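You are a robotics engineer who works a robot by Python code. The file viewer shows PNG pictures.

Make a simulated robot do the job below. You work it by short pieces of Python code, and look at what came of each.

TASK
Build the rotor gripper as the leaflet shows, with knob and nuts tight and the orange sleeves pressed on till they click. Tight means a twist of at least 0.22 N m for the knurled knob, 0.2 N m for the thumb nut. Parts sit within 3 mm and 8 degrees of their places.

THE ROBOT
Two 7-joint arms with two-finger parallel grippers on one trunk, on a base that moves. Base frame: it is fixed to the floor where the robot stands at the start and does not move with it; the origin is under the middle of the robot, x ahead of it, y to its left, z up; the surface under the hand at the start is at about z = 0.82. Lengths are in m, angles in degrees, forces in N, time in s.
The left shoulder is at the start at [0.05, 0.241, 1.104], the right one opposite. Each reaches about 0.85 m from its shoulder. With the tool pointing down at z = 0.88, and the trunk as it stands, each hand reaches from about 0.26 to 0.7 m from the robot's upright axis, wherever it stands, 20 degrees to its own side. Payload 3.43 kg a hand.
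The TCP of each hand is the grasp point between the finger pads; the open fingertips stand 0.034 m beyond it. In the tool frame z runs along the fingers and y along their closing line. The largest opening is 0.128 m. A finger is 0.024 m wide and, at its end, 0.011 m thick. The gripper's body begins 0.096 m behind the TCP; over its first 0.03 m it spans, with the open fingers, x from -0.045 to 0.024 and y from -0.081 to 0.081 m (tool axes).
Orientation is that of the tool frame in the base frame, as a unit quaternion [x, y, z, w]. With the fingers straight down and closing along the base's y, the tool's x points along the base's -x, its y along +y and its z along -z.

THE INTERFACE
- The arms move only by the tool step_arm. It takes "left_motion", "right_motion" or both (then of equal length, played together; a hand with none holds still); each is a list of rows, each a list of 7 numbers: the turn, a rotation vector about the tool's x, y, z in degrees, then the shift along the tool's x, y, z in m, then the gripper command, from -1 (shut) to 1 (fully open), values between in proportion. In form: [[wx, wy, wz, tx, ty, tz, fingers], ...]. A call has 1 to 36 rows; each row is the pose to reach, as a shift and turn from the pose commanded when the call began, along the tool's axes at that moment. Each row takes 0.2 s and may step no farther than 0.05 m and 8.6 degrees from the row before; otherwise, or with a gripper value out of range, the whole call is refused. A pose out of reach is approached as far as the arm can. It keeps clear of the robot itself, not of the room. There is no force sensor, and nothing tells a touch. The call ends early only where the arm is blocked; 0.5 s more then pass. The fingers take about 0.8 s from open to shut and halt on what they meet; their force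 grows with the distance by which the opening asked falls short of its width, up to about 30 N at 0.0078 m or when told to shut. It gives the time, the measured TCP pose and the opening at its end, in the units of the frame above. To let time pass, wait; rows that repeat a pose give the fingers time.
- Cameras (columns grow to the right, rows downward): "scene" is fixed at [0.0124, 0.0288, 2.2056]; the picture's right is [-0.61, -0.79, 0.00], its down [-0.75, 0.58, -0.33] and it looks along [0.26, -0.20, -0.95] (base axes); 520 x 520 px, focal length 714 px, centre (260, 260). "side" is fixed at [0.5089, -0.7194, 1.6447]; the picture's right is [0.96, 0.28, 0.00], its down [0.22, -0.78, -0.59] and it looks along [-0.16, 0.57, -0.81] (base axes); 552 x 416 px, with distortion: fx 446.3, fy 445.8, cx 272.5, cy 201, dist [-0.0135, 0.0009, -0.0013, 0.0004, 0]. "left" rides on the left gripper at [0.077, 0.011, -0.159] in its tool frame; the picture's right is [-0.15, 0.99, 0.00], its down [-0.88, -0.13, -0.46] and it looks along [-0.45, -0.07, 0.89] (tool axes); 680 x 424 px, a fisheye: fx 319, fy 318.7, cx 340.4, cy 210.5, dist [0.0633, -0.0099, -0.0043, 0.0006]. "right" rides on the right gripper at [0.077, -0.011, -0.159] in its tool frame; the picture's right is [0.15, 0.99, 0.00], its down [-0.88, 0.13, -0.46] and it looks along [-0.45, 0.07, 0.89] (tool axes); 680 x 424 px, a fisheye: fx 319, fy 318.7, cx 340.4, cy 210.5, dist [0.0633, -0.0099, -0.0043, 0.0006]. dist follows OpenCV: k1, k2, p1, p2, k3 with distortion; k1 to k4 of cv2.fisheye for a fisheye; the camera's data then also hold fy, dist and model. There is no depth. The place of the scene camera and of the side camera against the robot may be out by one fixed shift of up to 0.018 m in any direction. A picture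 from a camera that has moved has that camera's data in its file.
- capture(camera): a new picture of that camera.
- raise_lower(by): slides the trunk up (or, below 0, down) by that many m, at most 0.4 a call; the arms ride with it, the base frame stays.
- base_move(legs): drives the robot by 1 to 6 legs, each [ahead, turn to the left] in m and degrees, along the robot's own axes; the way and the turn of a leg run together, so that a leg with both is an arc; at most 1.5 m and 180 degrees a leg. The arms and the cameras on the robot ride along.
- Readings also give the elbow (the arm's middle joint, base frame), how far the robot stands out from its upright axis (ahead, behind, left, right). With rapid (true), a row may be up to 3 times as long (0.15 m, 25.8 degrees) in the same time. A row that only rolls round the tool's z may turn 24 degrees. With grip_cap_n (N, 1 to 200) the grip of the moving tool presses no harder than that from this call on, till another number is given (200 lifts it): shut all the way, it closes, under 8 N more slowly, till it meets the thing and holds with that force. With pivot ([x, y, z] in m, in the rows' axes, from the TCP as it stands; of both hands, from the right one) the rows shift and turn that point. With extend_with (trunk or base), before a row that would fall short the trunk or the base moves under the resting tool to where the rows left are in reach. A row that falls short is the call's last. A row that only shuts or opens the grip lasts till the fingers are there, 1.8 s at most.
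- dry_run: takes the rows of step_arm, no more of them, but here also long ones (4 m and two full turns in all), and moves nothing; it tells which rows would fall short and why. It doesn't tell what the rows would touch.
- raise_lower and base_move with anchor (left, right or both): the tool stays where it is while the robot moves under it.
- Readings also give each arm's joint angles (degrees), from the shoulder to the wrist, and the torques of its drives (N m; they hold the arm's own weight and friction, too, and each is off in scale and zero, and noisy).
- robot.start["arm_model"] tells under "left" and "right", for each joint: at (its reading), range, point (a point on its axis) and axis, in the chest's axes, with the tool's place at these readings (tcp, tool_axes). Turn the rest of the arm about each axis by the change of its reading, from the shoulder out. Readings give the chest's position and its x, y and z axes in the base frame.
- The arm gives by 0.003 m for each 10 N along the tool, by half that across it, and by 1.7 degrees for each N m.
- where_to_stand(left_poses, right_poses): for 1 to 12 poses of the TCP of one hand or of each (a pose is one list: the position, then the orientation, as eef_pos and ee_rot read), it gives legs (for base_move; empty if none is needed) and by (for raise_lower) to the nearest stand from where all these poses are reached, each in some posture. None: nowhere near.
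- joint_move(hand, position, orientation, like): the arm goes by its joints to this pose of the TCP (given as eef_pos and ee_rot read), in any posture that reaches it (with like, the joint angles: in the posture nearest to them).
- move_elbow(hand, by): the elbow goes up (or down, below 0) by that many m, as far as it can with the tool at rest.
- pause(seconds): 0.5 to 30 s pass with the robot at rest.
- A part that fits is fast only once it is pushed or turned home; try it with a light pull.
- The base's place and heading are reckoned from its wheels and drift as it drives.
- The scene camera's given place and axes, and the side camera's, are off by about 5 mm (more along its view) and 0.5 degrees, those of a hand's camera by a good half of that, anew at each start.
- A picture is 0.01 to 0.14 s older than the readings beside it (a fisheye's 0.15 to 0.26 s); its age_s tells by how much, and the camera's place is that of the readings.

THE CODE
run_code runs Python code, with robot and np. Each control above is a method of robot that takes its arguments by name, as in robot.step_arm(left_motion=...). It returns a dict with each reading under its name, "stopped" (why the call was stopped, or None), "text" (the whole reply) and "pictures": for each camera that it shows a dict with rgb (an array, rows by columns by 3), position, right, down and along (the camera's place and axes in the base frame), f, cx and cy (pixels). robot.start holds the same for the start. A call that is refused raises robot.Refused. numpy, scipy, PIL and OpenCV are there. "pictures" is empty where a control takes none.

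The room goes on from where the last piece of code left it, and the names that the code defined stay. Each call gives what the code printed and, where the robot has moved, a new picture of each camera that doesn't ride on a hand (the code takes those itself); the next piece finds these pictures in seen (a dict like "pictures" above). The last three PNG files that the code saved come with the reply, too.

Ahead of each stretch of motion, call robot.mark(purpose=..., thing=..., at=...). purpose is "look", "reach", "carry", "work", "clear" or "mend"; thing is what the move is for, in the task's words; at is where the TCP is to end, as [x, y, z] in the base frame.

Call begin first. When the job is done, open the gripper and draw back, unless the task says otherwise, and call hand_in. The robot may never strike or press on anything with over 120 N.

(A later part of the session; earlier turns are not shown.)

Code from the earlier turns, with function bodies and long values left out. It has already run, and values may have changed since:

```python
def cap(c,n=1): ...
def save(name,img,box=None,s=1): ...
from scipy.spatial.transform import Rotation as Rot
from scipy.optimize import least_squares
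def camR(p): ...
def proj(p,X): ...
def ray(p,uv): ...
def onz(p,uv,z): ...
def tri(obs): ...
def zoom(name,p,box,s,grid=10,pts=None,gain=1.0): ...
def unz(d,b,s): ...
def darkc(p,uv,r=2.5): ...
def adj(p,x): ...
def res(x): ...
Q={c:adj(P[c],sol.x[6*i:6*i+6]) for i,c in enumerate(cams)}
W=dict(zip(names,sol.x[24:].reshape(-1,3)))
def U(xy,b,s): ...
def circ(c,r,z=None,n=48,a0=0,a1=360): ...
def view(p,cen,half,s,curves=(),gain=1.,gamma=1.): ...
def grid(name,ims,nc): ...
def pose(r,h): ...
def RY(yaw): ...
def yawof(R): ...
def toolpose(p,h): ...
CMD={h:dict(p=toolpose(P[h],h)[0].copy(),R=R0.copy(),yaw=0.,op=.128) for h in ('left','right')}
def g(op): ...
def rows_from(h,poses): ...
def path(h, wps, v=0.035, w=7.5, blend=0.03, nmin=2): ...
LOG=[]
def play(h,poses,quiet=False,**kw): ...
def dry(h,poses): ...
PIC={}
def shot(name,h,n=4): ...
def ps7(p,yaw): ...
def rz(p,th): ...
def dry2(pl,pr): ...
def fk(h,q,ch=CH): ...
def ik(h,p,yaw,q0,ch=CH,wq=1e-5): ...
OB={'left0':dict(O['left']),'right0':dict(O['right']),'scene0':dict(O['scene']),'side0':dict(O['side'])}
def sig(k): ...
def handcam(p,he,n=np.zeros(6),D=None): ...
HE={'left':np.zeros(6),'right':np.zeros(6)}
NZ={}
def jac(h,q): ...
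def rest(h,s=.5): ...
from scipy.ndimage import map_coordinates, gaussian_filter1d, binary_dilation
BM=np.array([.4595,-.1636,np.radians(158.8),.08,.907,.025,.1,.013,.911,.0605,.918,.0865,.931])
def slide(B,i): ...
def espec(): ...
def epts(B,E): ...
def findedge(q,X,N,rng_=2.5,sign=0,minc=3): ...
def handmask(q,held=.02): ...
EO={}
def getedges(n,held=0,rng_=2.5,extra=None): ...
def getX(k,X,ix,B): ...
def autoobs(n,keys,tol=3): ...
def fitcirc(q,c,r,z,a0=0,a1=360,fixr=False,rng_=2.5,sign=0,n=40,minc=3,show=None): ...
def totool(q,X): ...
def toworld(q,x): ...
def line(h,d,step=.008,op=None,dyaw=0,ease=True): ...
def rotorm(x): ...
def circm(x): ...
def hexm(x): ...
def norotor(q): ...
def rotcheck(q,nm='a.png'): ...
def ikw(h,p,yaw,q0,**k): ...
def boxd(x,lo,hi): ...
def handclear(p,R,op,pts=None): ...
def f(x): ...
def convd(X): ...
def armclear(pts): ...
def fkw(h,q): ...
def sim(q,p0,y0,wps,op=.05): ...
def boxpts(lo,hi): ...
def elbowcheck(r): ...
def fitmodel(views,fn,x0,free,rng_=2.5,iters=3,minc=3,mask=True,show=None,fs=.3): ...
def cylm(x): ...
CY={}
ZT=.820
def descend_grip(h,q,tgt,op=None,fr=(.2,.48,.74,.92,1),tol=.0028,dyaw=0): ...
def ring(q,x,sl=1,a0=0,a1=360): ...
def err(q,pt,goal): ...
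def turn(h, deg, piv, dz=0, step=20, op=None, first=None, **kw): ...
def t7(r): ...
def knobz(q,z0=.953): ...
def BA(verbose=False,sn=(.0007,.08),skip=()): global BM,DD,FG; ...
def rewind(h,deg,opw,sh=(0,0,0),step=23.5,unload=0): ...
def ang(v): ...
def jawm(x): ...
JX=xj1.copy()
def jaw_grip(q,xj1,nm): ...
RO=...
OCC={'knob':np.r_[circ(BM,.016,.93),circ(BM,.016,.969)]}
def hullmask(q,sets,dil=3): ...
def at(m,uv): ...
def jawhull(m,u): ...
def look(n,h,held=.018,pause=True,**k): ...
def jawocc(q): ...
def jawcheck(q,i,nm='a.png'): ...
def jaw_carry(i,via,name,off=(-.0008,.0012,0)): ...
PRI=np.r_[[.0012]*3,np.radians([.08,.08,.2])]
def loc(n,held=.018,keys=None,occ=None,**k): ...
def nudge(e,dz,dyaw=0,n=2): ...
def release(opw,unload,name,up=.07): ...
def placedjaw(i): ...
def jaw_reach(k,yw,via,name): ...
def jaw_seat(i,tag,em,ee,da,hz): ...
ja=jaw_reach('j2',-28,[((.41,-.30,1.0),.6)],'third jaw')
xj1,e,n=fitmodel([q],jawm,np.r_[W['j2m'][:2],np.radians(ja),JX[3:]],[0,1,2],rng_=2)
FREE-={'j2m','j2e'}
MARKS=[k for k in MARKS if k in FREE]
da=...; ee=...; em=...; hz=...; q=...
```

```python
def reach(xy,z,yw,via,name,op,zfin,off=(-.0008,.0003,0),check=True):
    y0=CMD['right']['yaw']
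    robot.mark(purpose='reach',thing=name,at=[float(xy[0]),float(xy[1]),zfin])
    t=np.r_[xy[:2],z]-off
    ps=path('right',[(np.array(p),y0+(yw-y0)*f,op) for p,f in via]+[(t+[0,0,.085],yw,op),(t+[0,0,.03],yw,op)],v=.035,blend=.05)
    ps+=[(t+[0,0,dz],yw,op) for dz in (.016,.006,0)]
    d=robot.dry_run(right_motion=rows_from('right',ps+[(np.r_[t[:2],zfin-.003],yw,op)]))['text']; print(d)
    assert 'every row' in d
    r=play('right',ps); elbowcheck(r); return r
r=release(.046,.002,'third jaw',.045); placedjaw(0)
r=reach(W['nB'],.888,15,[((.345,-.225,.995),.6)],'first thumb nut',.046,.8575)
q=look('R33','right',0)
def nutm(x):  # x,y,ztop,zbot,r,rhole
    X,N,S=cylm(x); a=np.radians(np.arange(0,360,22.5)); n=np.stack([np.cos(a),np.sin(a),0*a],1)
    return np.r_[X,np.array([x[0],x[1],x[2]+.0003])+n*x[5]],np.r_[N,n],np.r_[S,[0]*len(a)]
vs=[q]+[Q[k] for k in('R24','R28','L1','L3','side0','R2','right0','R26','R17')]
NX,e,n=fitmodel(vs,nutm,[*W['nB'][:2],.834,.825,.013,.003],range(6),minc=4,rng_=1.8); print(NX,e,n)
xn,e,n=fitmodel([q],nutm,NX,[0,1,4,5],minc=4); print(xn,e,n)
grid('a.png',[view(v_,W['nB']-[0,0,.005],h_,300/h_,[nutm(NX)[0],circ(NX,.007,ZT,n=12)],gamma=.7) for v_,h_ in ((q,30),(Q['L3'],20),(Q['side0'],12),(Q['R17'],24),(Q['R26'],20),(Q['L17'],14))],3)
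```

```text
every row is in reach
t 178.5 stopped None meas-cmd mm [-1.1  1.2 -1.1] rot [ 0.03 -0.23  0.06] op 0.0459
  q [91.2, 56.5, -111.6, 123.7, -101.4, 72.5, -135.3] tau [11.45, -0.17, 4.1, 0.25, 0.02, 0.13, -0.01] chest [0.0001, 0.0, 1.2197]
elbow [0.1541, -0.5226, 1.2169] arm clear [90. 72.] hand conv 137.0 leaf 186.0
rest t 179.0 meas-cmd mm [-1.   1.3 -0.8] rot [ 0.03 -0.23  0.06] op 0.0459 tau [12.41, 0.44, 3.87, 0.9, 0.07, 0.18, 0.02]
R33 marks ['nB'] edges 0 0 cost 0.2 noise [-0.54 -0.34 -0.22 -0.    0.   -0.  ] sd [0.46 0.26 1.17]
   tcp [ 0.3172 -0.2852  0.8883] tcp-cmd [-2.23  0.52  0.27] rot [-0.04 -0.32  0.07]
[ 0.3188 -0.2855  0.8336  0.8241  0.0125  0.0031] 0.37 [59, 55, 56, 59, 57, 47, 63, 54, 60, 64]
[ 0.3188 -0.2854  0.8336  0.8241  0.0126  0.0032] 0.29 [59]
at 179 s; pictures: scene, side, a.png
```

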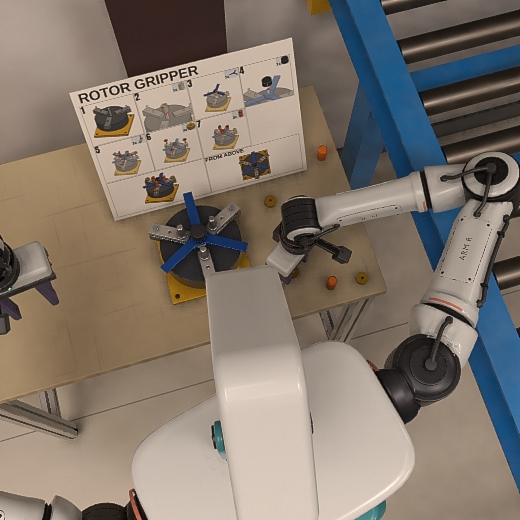

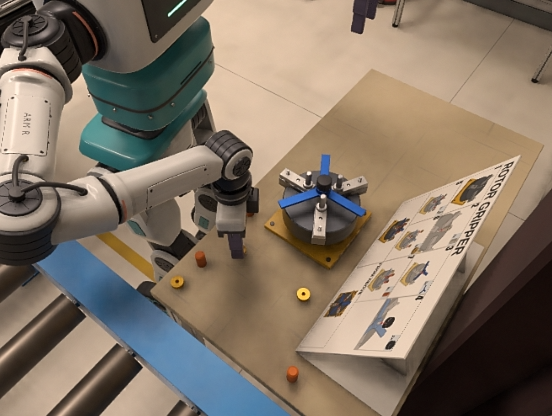

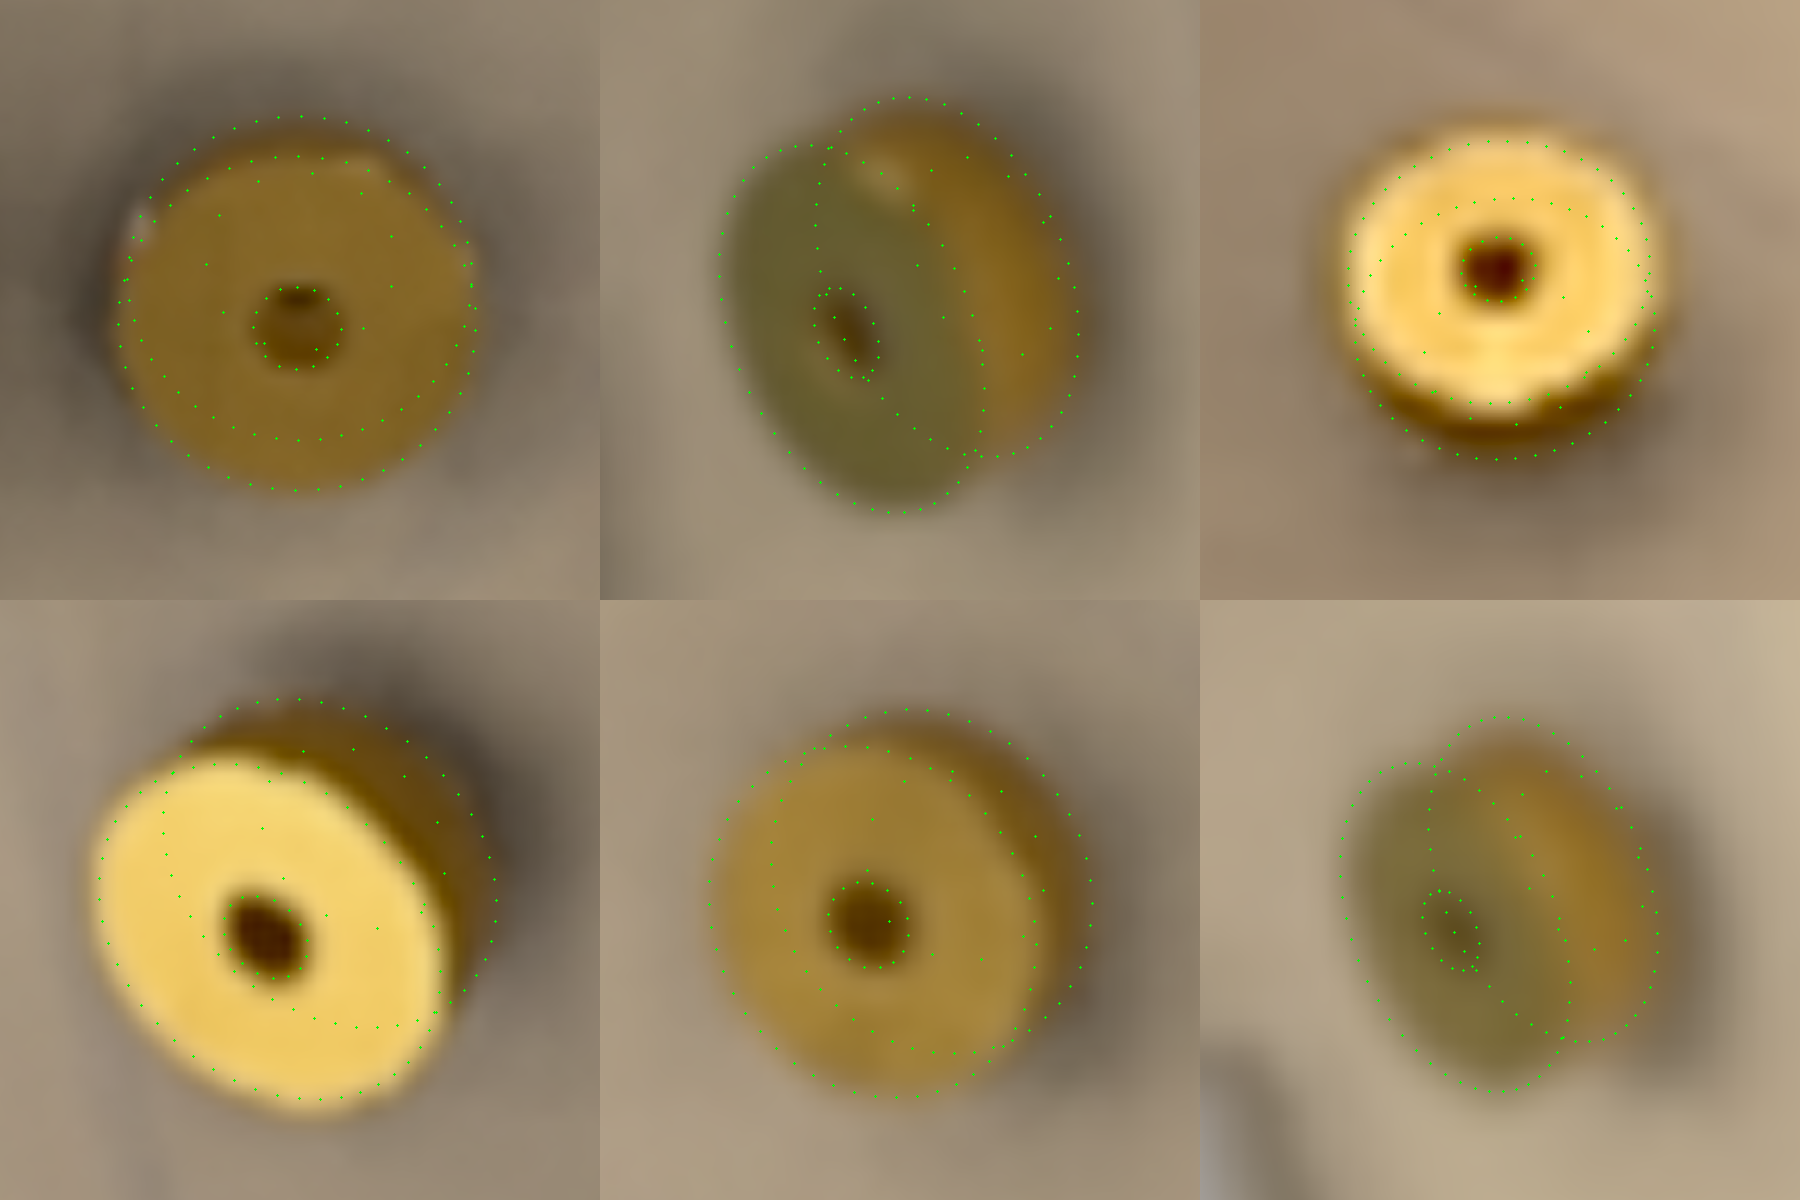

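```python
allv=['left0','right0','scene0','side0','L1','L3','L5','R1','R2','R17','R24','R28','R30','R26']
def vis(q,X):
    u=proj(q,X)[0]; return 15<u[0]<q['f32'].shape[1]-15 and 12<u[1]<(290 if 'hand' in q else 400)
STAT={}
for k in ('S1','S2','S3'):
    vs=[Q[n] for n in allv if vis(Q[n],W[k]) and not(k=='S3' and n in('R2',))]
    x,e,n=fitmodel(vs,cylm,CY[k],range(5),minc=5,rng_=2); CY[k]=x; STAT[k]=cylm(x); print(k,x,e,n)
for k in ('nA','nB','nC'):
    vs=[Q[n] for n in allv if vis(Q[n],W[k])]
    x,e,n=fitmodel(vs,nutm,np.r_[W[k][:2],NX[2:]],[0,1],minc=4,rng_=2); CY[k]=x; STAT[k]=nutm(x); print(k,x,e,n)
def loc(n,held=.018,keys=None,occ=None,**k):
    p=PIC[n]; h=p['hand']; NZ[n]=np.zeros(6); OB[n]={}
    import io,contextlib
    XS=np.concatenate([rotorm(RO)[0]]+[v[0] for v in STAT.values()]); NS=np.concatenate([rotorm(RO)[1]]+[v[1] for v in STAT.values()]); SS=np.concatenate([rotorm(RO)[2].astype(int)]+[v[2] for v in STAT.values()])
    nro=len(rotorm(RO)[0]); SG=np.r_[[.6]*nro,[1.]*(len(XS)-nro)]
    for it in range(3):
        q=Q[n]=handcam(p,HE[h],NZ[n]); hm=hullmask(q,list(OCC.values())+(occ(q) if occ else [])); fm=handmask(q,held)
        OB[n]={}
        with contextlib.redirect_stdout(io.StringIO()): autoobs(n,MARKS if keys is None else keys,(4.5,2,1.2)[it])
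        m2=binary_dilation(hm|fm,iterations=3)
        OB[n]={k_:v for k_,v in OB[n].items() if not at(m2,v[None])[0]}
        nr=norotor(p); getedges(n,held,(4,2.5,2)[it],lambda X,uv:nr(X,uv)&~at(hm,uv))
        uvr,nnr,ok,_=findedge(q,XS,NS,(4,2.5,2)[it],0,5); d=q['position']-XS; cs=(d*NS).sum(1)/np.linalg.norm(d,axis=1)
        ok&=((SS==0)|((SS==1)&(cs<.04))|((SS==-1)&(cs>.04)))&~at(hm|fm,uvr)
        bm=hullmask(q,[np.r_[circ(BM,.082,.83),circ(BM,.1,.94)]],0); ok[nro:]&=~(at(bm,uvr[nro:])&(np.linalg.norm(XS[nro:,:2]-q['position'][:2],axis=1)>np.linalg.norm(BM[:2]-q['position'][:2]))&(XS[nro:,2]<.9))
        ks=list(OB[n]); E,uv,nn=EO[n]; XE=np.r_[epts(BM,E)[0] if len(E) else np.zeros((0,3)),XS[ok]]; sg=np.r_[[.6]*len(E),SG[ok]]; uv=np.r_[uv,uvr[ok]]; nn=np.r_[nn,nnr[ok]]
        def f(x):
            C=handcam(p,HE[h],x); r=[x/PRI]
            if ks: r.append(((proj(C,[W[k_] for k_ in ks])-np.array([OB[n][k_] for k_ in ks]))/.3).ravel())
            if len(XE): r.append(((proj(C,XE)-uv)*nn).sum(1)/sg)
            return np.concatenate(r)
        s=least_squares(f,NZ[n],loss='soft_l1',x_scale=.001); NZ[n]=s.x
    q=Q[n]=handcam(p,HE[h],NZ[n]); sd=np.sqrt(np.diag(np.linalg.inv(s.jac.T@s.jac))); q['used']=np.r_[uv,np.array([OB[n][k_] for k_ in ks]).reshape(-1,2)]
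    print(n,'marks',ks,'edges',len(E),int(ok[:nro].sum()),int(ok[nro:].sum()),'cost',round(s.cost,1),'noise',np.round(NZ[n]*np.r_[[1000]*3,[57.3]*3],2),'sd',np.round(sd[:3]*1000,2))
    print('   tcp',q['tp'],'tcp-cmd',np.round((q['tp']-p['cmd']['p'])*1000,2),'rot',np.round(Rot.from_matrix(q['tR']@p['cmd']['R'].T).as_rotvec(degrees=True),2))
    return q
MARKS=[k for k in MARKS if k[0]=='B']
q=loc('R33',0)
def topm(x):
    X,N,S=nutm(x); k=S!=-1; return X[k],N[k],S[k]
def nut_grip(q,k,nm):
    xn,e,n=fitmodel([q],nutm,CY[k],[0,1],minc=4); print(xn,e,n)
    STAT.pop(k)
    r=descend_grip('right',q,np.r_[xn[:2],.857]); elbowcheck(r)
    q=look(nm,'right',.02)
    x,e,n=fitmodel([q],topm,xn,[0,1],minc=3,rng_=2); print(x,e,n)
    nt=totool(q,[x[0],x[1],ZT]); print('nut in tool',nt)
    grid('a.png',[view(q,x[:3],200,2.2,[onz(q,q['used'],.9)] if len(q['used'])>1 else [],gamma=.7),view(q,x[:3],36,12.2,[topm(x)[0]],gamma=.7)],2)
    return q,nt
robot.mark(purpose='reach',thing='first thumb nut',at=[*CY['nB'][:2].tolist(),.857])
q,nt=nut_grip(q,'nB','R34')
```

```text
S1 [ 0.2511 -0.3317  0.8548  0.8204  0.0098] 0.25 [48, 48, 48, 48, 42, 48, 48, 48, 48]
S2 [ 0.3079 -0.1839  0.8546  0.8198  0.0097] 0.37 [44, 48, 48, 48, 48, 47, 48, 48, 12, 48, 40, 48]
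S3 [ 0.4871 -0.5004  0.8558  0.8206  0.0095] 0.3 [48, 48, 48, 48, 48, 48, 0]
nA [ 0.2227 -0.3895  0.8336  0.8241  0.0125  0.0031] 0.42 [63, 64, 64, 50, 58, 64, 30, 64, 61, 64, 64]
nB [ 0.3188 -0.2855  0.8336  0.8241  0.0125  0.0031] 0.34 [64, 54, 64, 47, 59, 57, 59, 62, 63, 64, 54, 56, 64, 60]
nC [ 0.4695 -0.3457  0.8336  0.8241  0.0125  0.0031] 0.35 [63, 64, 64, 54, 57, 62, 64, 64, 64, 44, 45, 64, 13]
R33 marks [] edges 0 0 151 cost 9.5 noise [-0.21 -0.5  -0.96  0.03  0.02  0.09] sd [0.11 0.12 0.27]
   tcp [ 0.3175 -0.2854  0.8875] tcp-cmd [-1.9   0.36 -0.47] rot [-0.01 -0.3   0.16]
[ 0.3189 -0.2856  0.8336  0.8241  0.0125  0.0031] 0.3 [59]
t 180.2 stopped None meas-cmd mm [-0.5  0.7 -0.9] rot [ 0.03 -0.23  0.06] op 0.0459
  q [87.3, 54.9, -113.1, 120.9, -105.3, 69.3, -135.0] tau [11.61, 0.68, 3.92, 1.22, -0.03, 0.13, 0.04] chest [0.0001, 0.0001, 1.2197]
t 181.3 stopped None meas-cmd mm [-0.4  0.4 -1. ] rot [ 0.03 -0.23  0.06] op 0.0251
  q [87.2, 55.0, -113.1, 120.8, -105.3, 69.2, -135.1] tau [11.72, 0.65, 3.99, 1.33, 0.14, 0.13, -0.01] chest [0.0001, 0.0001, 1.2197]
elbow [0.1614, -0.5163, 1.2029] arm clear [76. 55.] hand conv 137.0 leaf 181.0
rest t 181.8 meas-cmd mm [-0.5  0.4 -1. ] rot [ 0.03 -0.23  0.06] op 0.0251 tau [11.8, 0.67, 4.03, 1.11, 0.15, 0.19, -0.03]
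R34 marks [] edges 0 0 93 cost 4.0 noise [-0.91 -1.26 -0.57  0.02 -0.01  0.1 ] sd [0.09 0.11 0.24]
   tcp [ 0.3199 -0.2863  0.8562] tcp-cmd [-0.9  -0.39 -1.22] rot [-0.03 -0.28  0.09]
[ 0.3194 -0.2865  0.8336  0.8241  0.0125  0.0031] 0.33 [33]
nut in tool [0.0007 0.0001 0.0362]
at 182 s; pictures: scene, side, a.png
```

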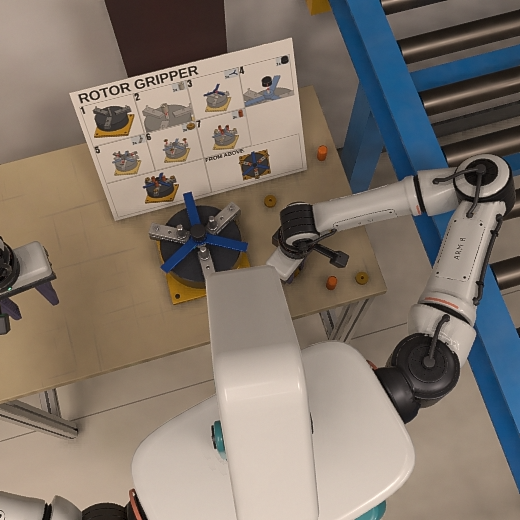

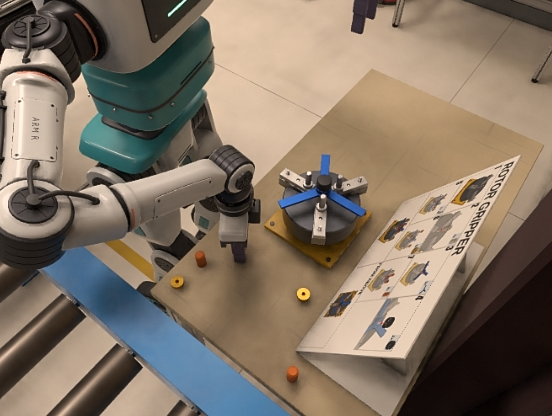

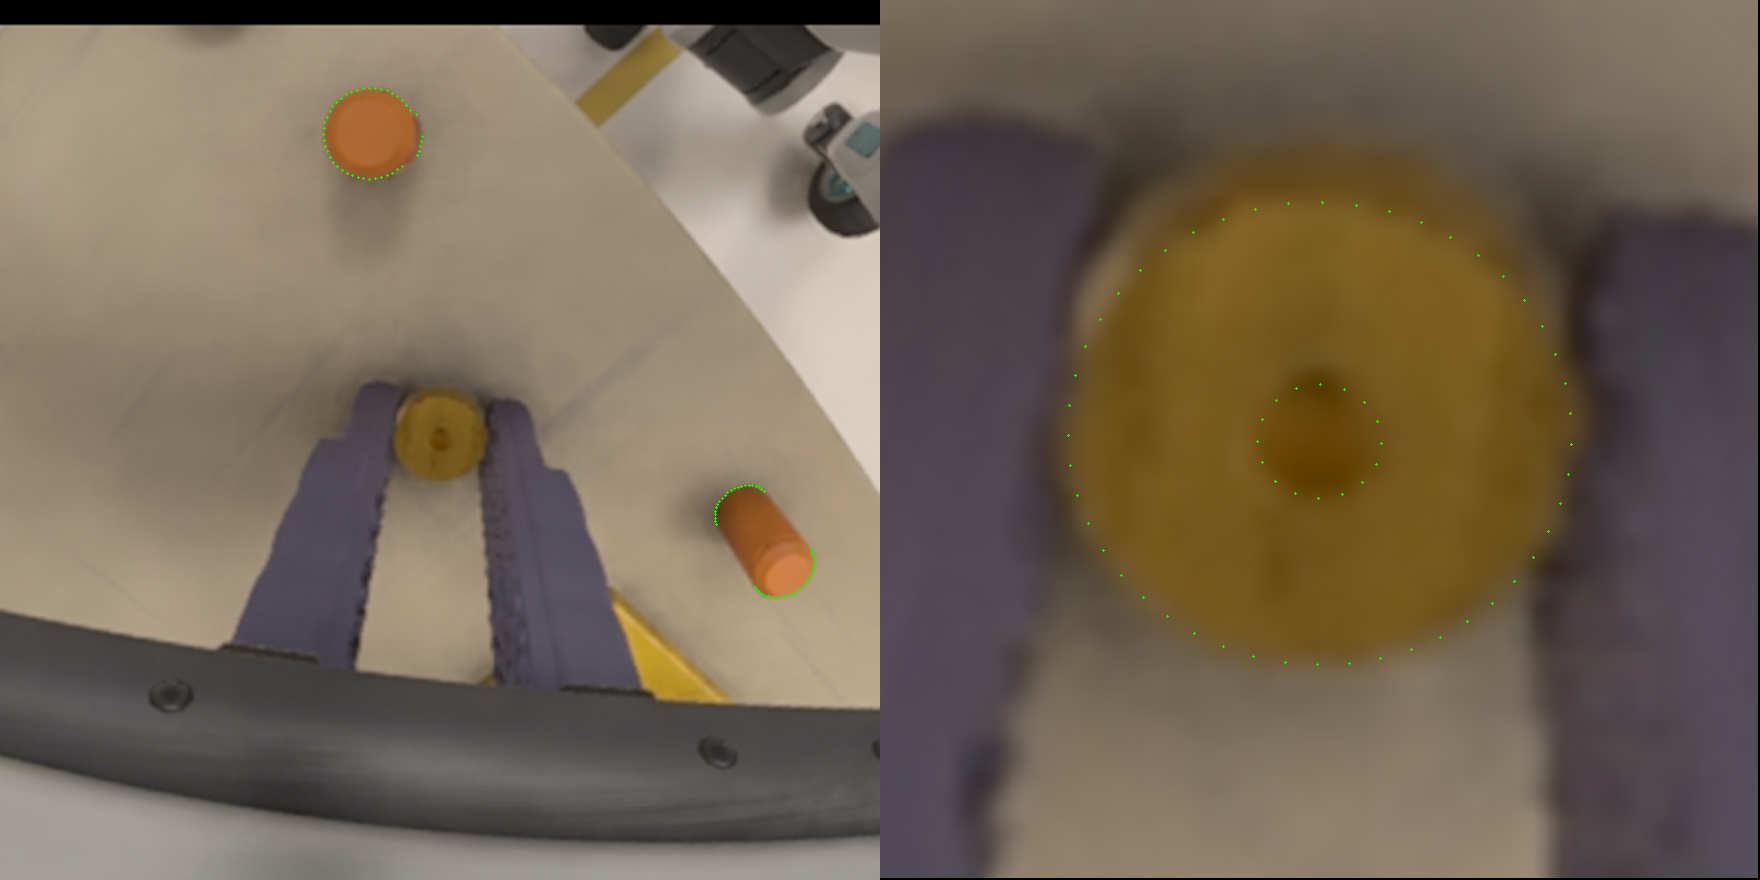

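```python
def stud(i): return np.r_[BM[:2],0]+slide(BM,i)[0]*.086
def nutocc(q):
    c=toworld(q,nt); return [np.r_[circ(c,.0135,c[2]+.003,n=16),circ(c,.0135,c[2]+.014,n=16)]]
def nutcheck(q,i,nm='a.png'):
    c=toworld(q,nt); s=stud(i); x,er,n=fitmodel([q],topm,np.r_[c[:2],c[2]+.0136,NX[3:]],[0,1],minc=3,rng_=2)
    e=c[:2]-s[:2]; hz=c[2]-(BM[8]+.01)
    print('   nut-stud rigid',np.round(e*1000,2),'seen',np.round((x[:2]-s[:2])*1000,2),er,n,'bottom above jaw',round(hz*1000,2))
    if nm: grid(nm,[view(q,c,170,2.4,[onz(q,q['used'],.9)],gamma=.7),view(q,x[:3],34,12,[topm(x)[0]],gamma=.7)],2)
    return e,hz,x[:2]-s[:2]
def carry(pt,goal,yw,via,name,off=(-.001,.0007,0),lift=.07,zfin=None):
    y0=CMD['right']['yaw']; tgt=np.array(goal)-RY(yw)@pt; t=tgt-off; p0=CMD['right']['p']
    robot.mark(purpose='carry',thing=name,at=[float(tgt[0]),float(tgt[1]),float(zfin or tgt[2])])
    ps=path('right',[(p0+[0,0,lift],y0,0)]+[(np.array(p),y0+(yw-y0)*f,0) for p,f in via]+[(t+[0,0,.032],yw,0)],v=.035,blend=.05)
    ps+=[(t+[0,0,z],yw,0) for z in (.02,.01,.004,0)]
    d=robot.dry_run(right_motion=rows_from('right',ps))['text']; print(d,len(ps))
    assert 'every row' in d
    r=play('right',ps); print([l for l in r['text'].split('\n') if 'allow' in l]); return r
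r=carry(nt,stud(0)+[0,0,BM[12]+.0035],54,[((.33,-.25,1.0),.4)],'first thumb nut',off=(-.0017,.0006,-.0004),zfin=.962)
q=look('R35','right',0,occ=nutocc); e,hz,es=nutcheck(q,0)
```

```text
every row is in reach 14
t 185.0 stopped None meas-cmd mm [-1.4  2.5 -1.9] rot [ 0.31 -0.1  -0.25] op 0.0251
  q [97.3, 26.2, -101.3, 109.1, -86.5, 80.0, -161.0] tau [16.48, 0.29, 5.06, -0.39, 0.1, 0.2, 0.02] chest [-0.0003, -0.0006, 1.2229]
["right joints allow a turn about the tool's z of: [350.0, -10.0]"]
rest t 185.5 meas-cmd mm [-1.1  2.3 -1.6] rot [ 0.31 -0.1  -0.25] op 0.0251 tau [15.17, -0.07, 4.74, -0.95, 0.09, 0.14, -0.02]
R35 marks ['B1'] edges 13 28 47 cost 9.0 noise [-0.19  0.32 -0.33  0.01 -0.01  0.2 ] sd [0.2  0.15 0.24]
   tcp [ 0.3802 -0.1317  0.9707] tcp-cmd [-1.22  1.09 -0.66] rot [ 0.25 -0.13 -0.09]
   nut-stud rigid [0.56 0.65] seen [0.71 0.84] 0.5 [30] bottom above jaw 12.41
at 185 s; pictures: scene, side, a.png
```

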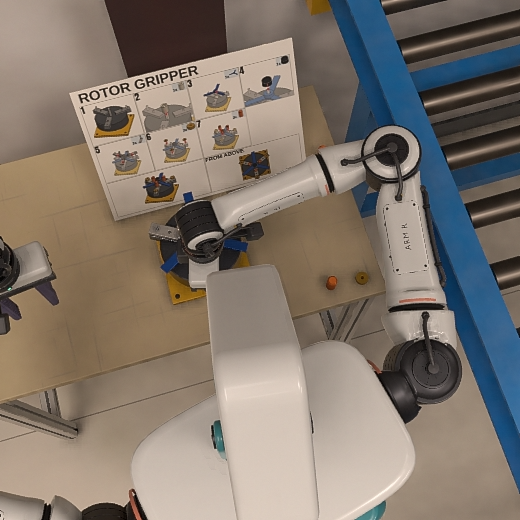

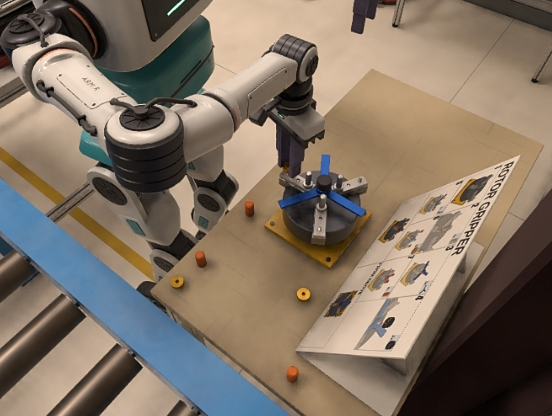

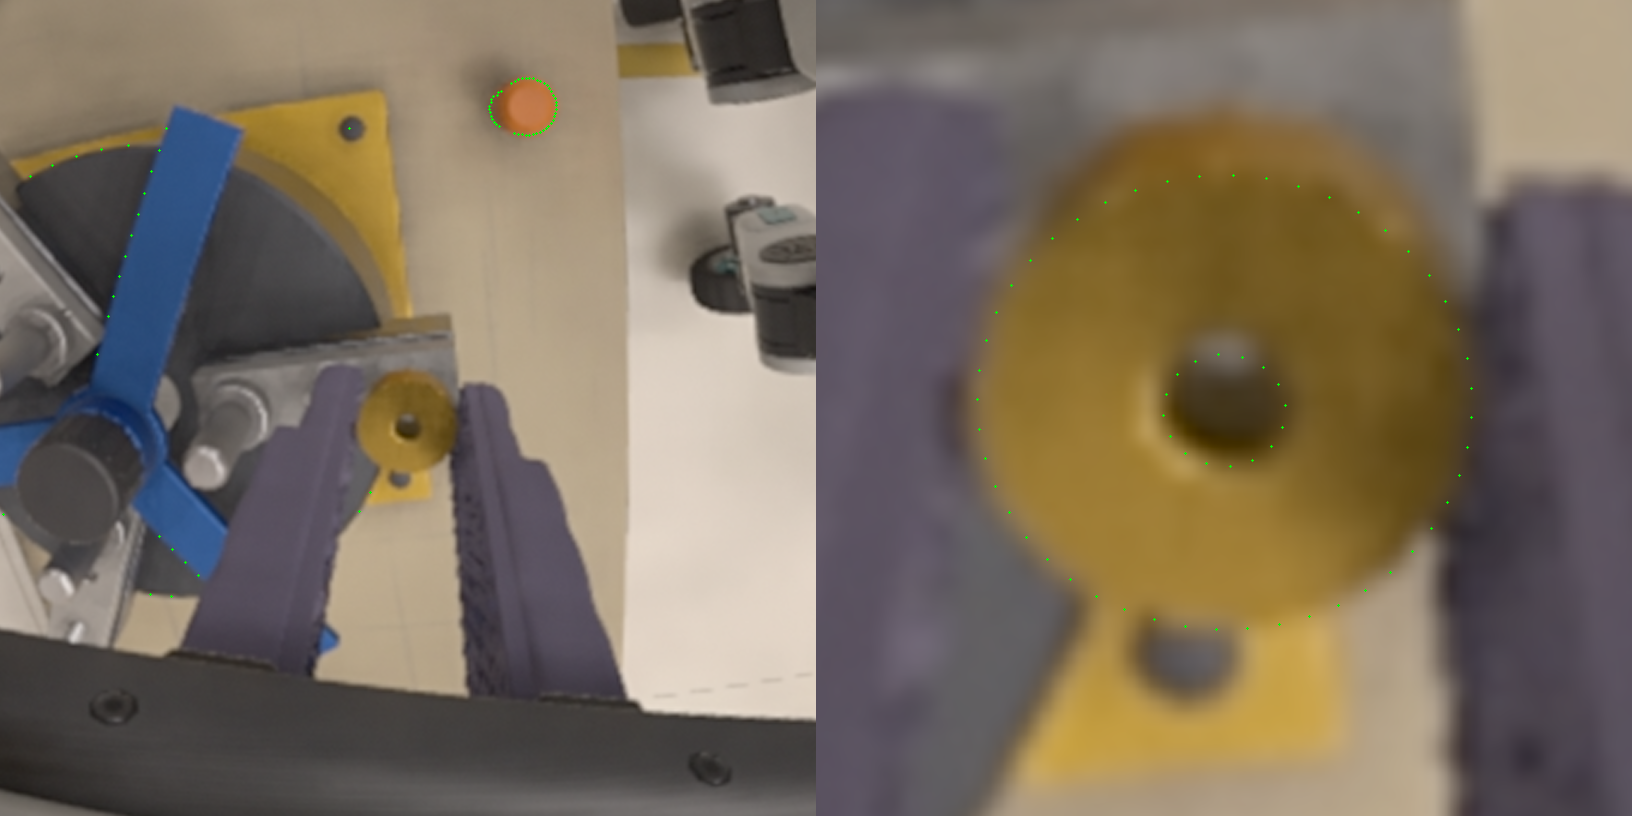

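```python
r=nudge(e,hz-.0102)
q=look('R36','right',0,occ=nutocc); e,hz,es=nutcheck(q,0)
if np.linalg.norm(e)<.0007:
    r=nudge(e*.7,hz-.0045,0,4)
    q=look('R37','right',0,occ=nutocc); e,hz,es=nutcheck(q,0)
```

```text
t 186.1 stopped None meas-cmd mm [-0.9  0.3 -1.3] rot [ 0.41 -0.05 -0.25] op 0.0251
  q [97.2, 26.5, -101.5, 109.4, -86.7, 79.8, -161.0] tau [15.3, 0.46, 4.42, -0.57, 0.04, 0.23, 0.01] chest [-0.0003, -0.0006, 1.2228]
rest t 186.6 meas-cmd mm [-1.   0.3 -1.3] rot [ 0.41 -0.05 -0.25] op 0.0251 tau [15.56, -0.24, 4.64, -1.08, 0.06, 0.31, 0.0]
R36 marks ['B1'] edges 12 26 46 cost 5.1 noise [-0.83 -0.   -1.02  0.    0.    0.07] sd [0.19 0.15 0.24]
   tcp [ 0.3792 -0.1331  0.9687] tcp-cmd [-1.61  0.35 -0.44] rot [ 0.37 -0.16 -0.13]
   nut-stud rigid [-0.36 -0.66] seen [-0.31 -0.62] 0.32 [31] bottom above jaw 10.41
at 187 s; pictures: scene, side, a.png
```

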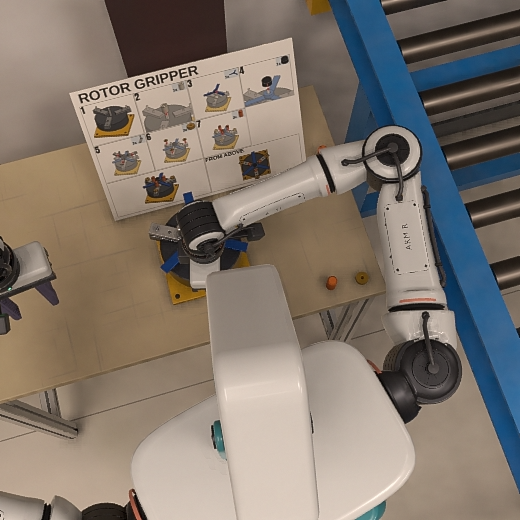

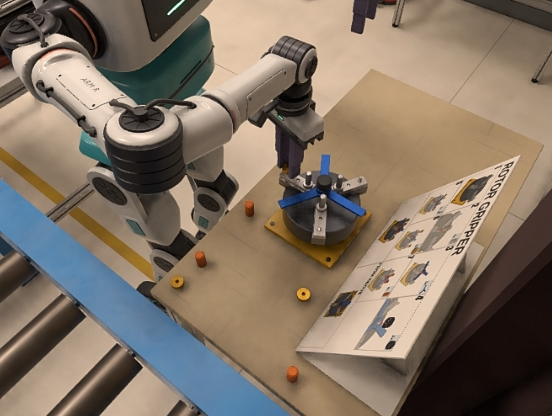

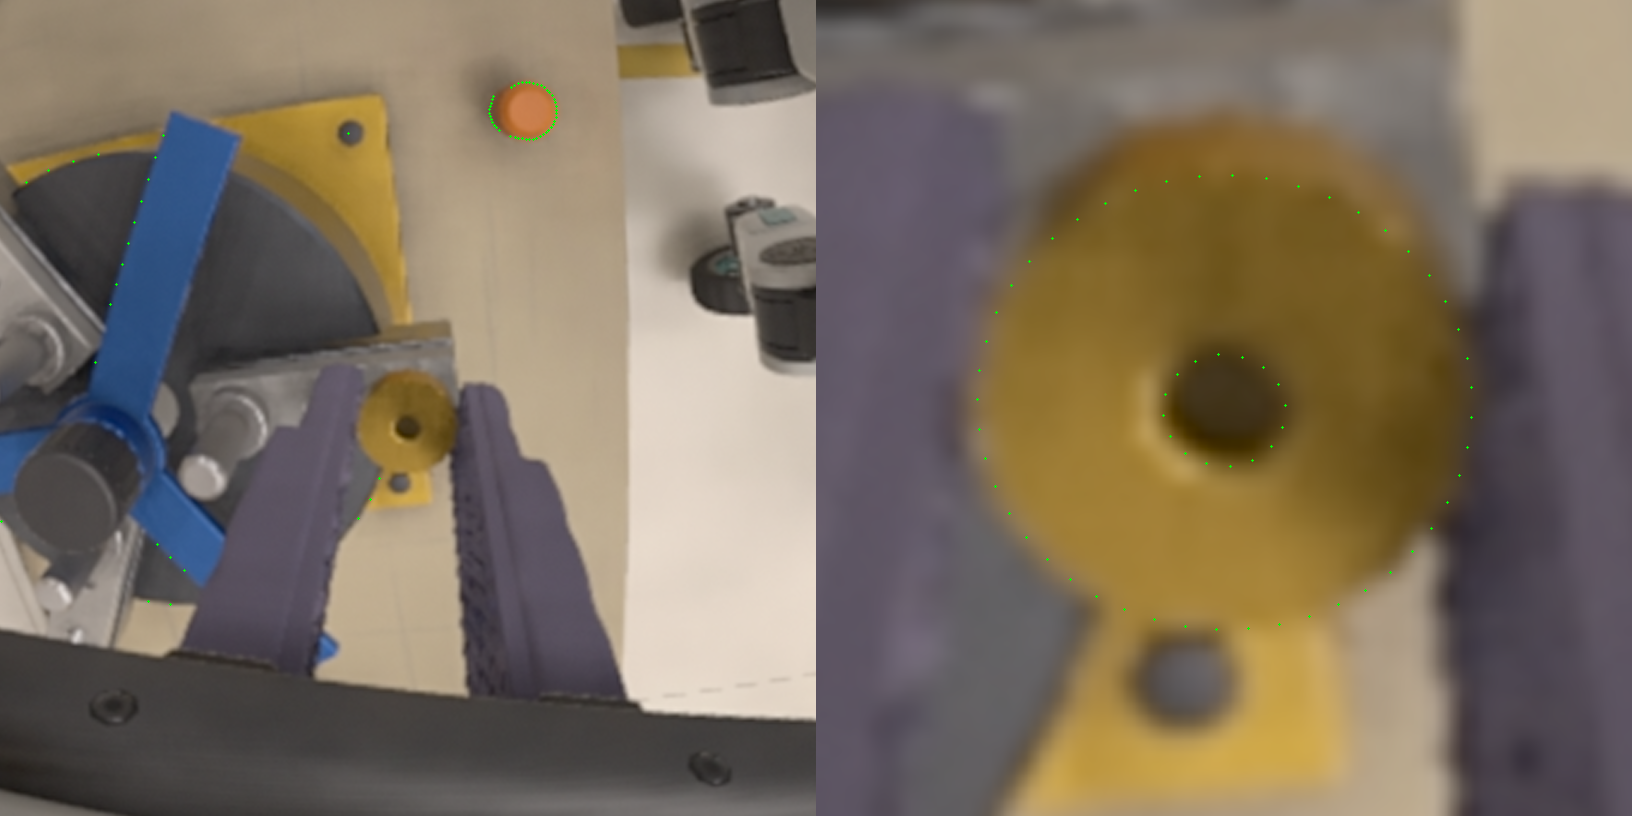

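```python
r=nudge(e*.5,hz-.0045,0,4)
q=look('R37','right',0,occ=nutocc); e,hz,es=nutcheck(q,0)
```

```text
t 187.7 stopped None meas-cmd mm [-0.5  2.  -0.6] rot [ 0.41 -0.05 -0.25] op 0.0251
  q [96.6, 26.3, -101.9, 109.2, -87.3, 79.4, -160.9] tau [14.95, 0.09, 4.63, -1.3, -0.19, 0.18, -0.02] chest [-0.0003, -0.0006, 1.2228]
rest t 188.2 meas-cmd mm [-0.5  2.  -0.6] rot [ 0.41 -0.05 -0.25] op 0.0251 tau [15.66, 0.42, 4.75, -1.03, -0.17, 0.2, 0.02]
R37 marks ['B1'] edges 13 28 46 cost 7.5 noise [-0.42 -0.91 -1.49  0.01  0.01  0.1 ] sd [0.19 0.14 0.23]
   tcp [ 0.3792 -0.1324  0.9631] tcp-cmd [-1.81  0.71 -0.14] rot [ 0.37 -0.12 -0.07]
   nut-stud rigid [-0.41  0.02] seen [-0.47 -0.11] 0.26 [28] bottom above jaw 4.81
at 188 s; pictures: scene, side, a.png
```

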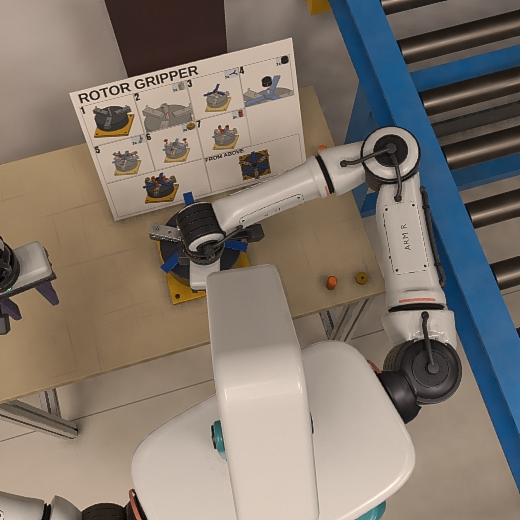

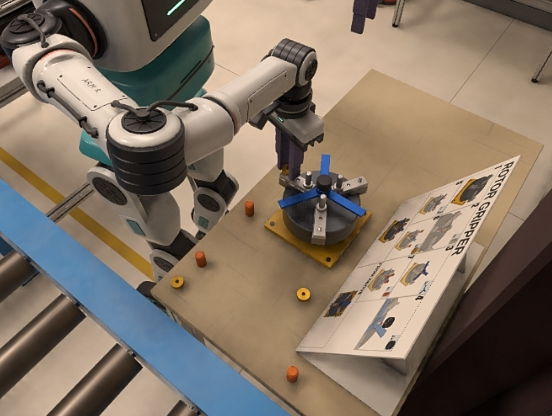

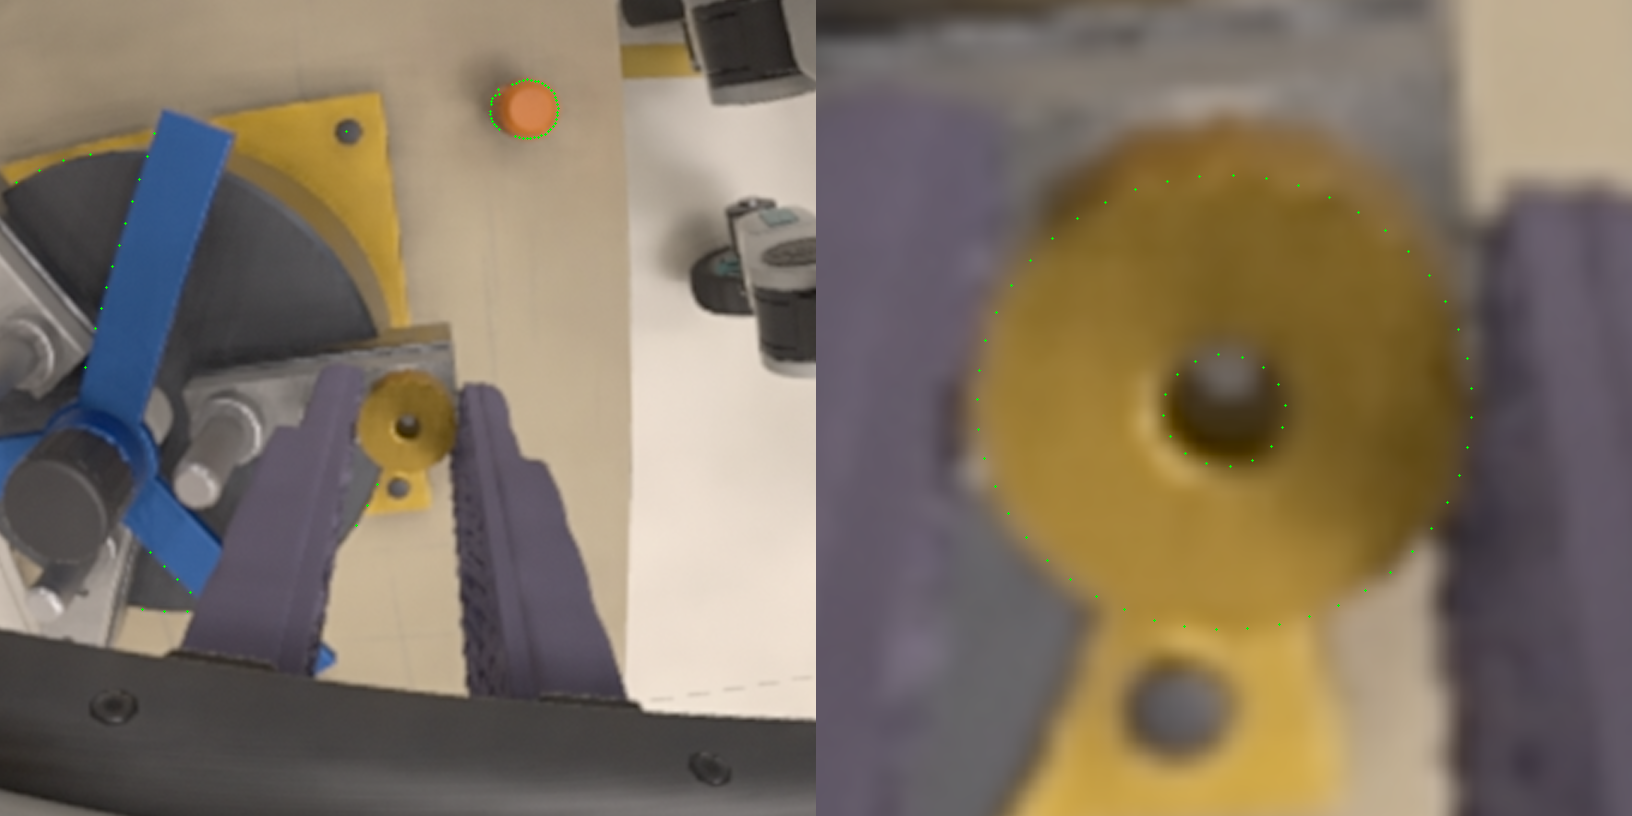

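```python
r=nudge(e*.5,.0033,0,3)
q=look('R38','right',0,occ=nutocc); e,hz,es=nutcheck(q,0)
```

```text
t 188.9 stopped None meas-cmd mm [-0.7  2.   2.7] rot [ 0.41 -0.05 -0.25] op 0.0251
  q [96.5, 26.3, -101.8, 109.1, -87.3, 79.3, -161.0] tau [12.84, 0.11, 3.18, -1.87, -0.8, 0.13, -0.02] chest [0.0005, -0.0005, 1.223]
rest t 189.4 meas-cmd mm [-0.7  2.   2.7] rot [ 0.41 -0.05 -0.25] op 0.0251 tau [13.98, 0.39, 3.3, -1.66, -0.7, 0.13, 0.0]
R38 marks ['B1'] edges 13 28 46 cost 9.2 noise [-0.41 -0.9  -1.56  0.01  0.    0.11] sd [0.19 0.14 0.23]
   tcp [ 0.3792 -0.1325  0.9631] tcp-cmd [-2.02  0.7   3.12] rot [ 0.4  -0.12 -0.07]
   nut-stud rigid [-0.42  0.01] seen [-0.5  -0.09] 0.26 [29] bottom above jaw 4.77
at 189 s; pictures: scene, side, a.png
```

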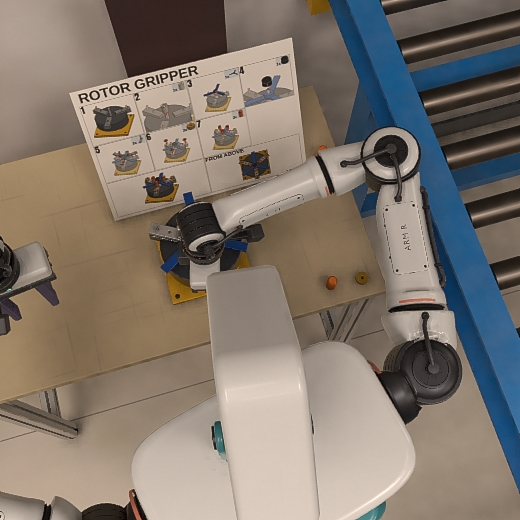

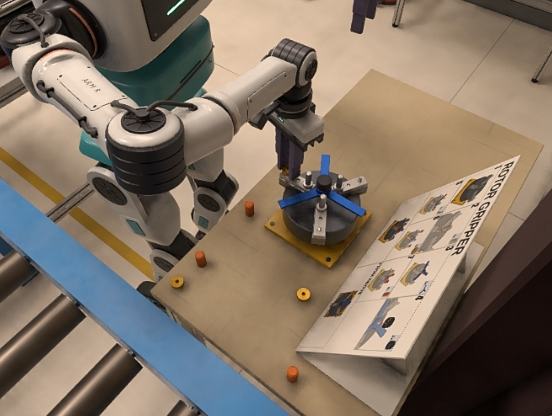

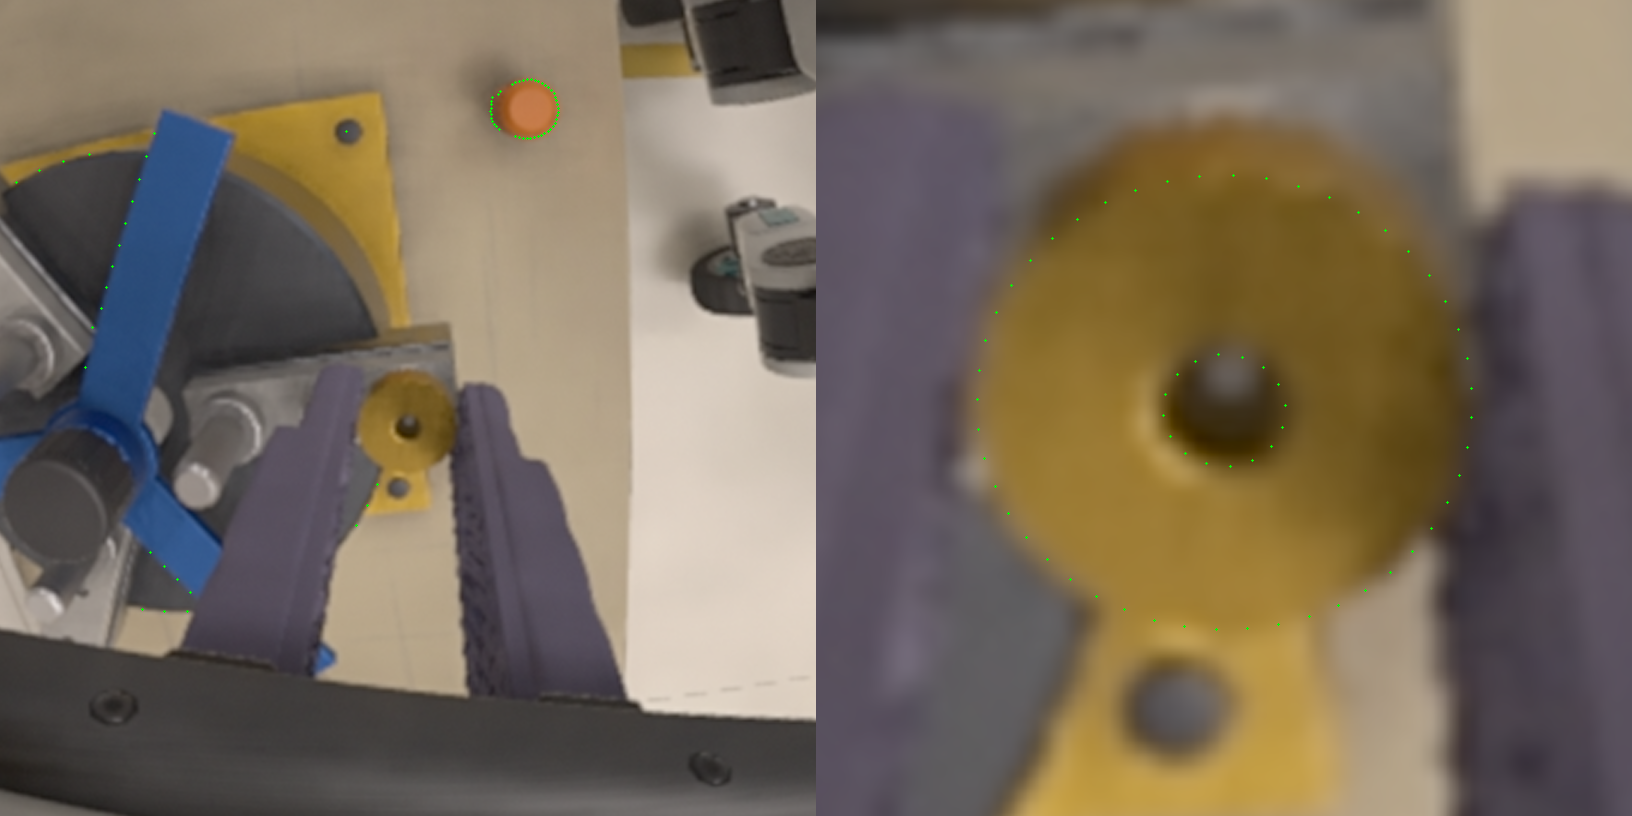

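```python
def nutz(q,i,z0):
    s=stud(i); x,er,n=fitmodel([q],topm,np.r_[s[:2],z0,NX[3:]],[2],minc=3,rng_=2); return round((x[2]-.0136-(BM[8]+.01))*1000,2),er,n
print('z seen',nutz(q,0,toworld(q,nt)[2]+.0136))
robot.mark(purpose='work',thing='first thumb nut',at=[*stud(0)[:2].tolist(),.959])
r=turn('right',328,nt,dz=-.0005,step=22)
q=look('R39','right',0,occ=nutocc); e,hz,es=nutcheck(q,0); print('z seen',nutz(q,0,toworld(q,nt)[2]+.0136))
```

```text
z seen (np.float64(4.24), 0.5, [28])
t 193.0 stopped None meas-cmd mm [-1.9  0.8  0.1] rot [ 0.16 -0.01  0.27] op 0.0251 q7 166.1 tau [15.0, 0.28, 3.16, -2.52, -0.63, 0.19, 0.09]
rest t 193.5 meas-cmd mm [-1.9  0.8  0.1] rot [ 0.16 -0.01  0.19] op 0.0251 tau [14.63, 0.51, 3.44, -2.09, -0.65, 0.21, 0.05]
R39 marks ['B1'] edges 25 56 48 cost 15.8 noise [-1.06 -0.79 -0.41  0.17  0.01  0.15] sd [0.12 0.14 0.18]
   tcp [ 0.3791 -0.1324  0.9621] tcp-cmd [-1.78  0.63  1.61] rot [0.24 0.01 0.41]
   nut-stud rigid [-0.25 -0.15] seen [-0.24  0.05] 0.38 [33] bottom above jaw 3.75
z seen (np.float64(3.88), 0.41, [33])
at 193 s; pictures: scene, side, a.png
```

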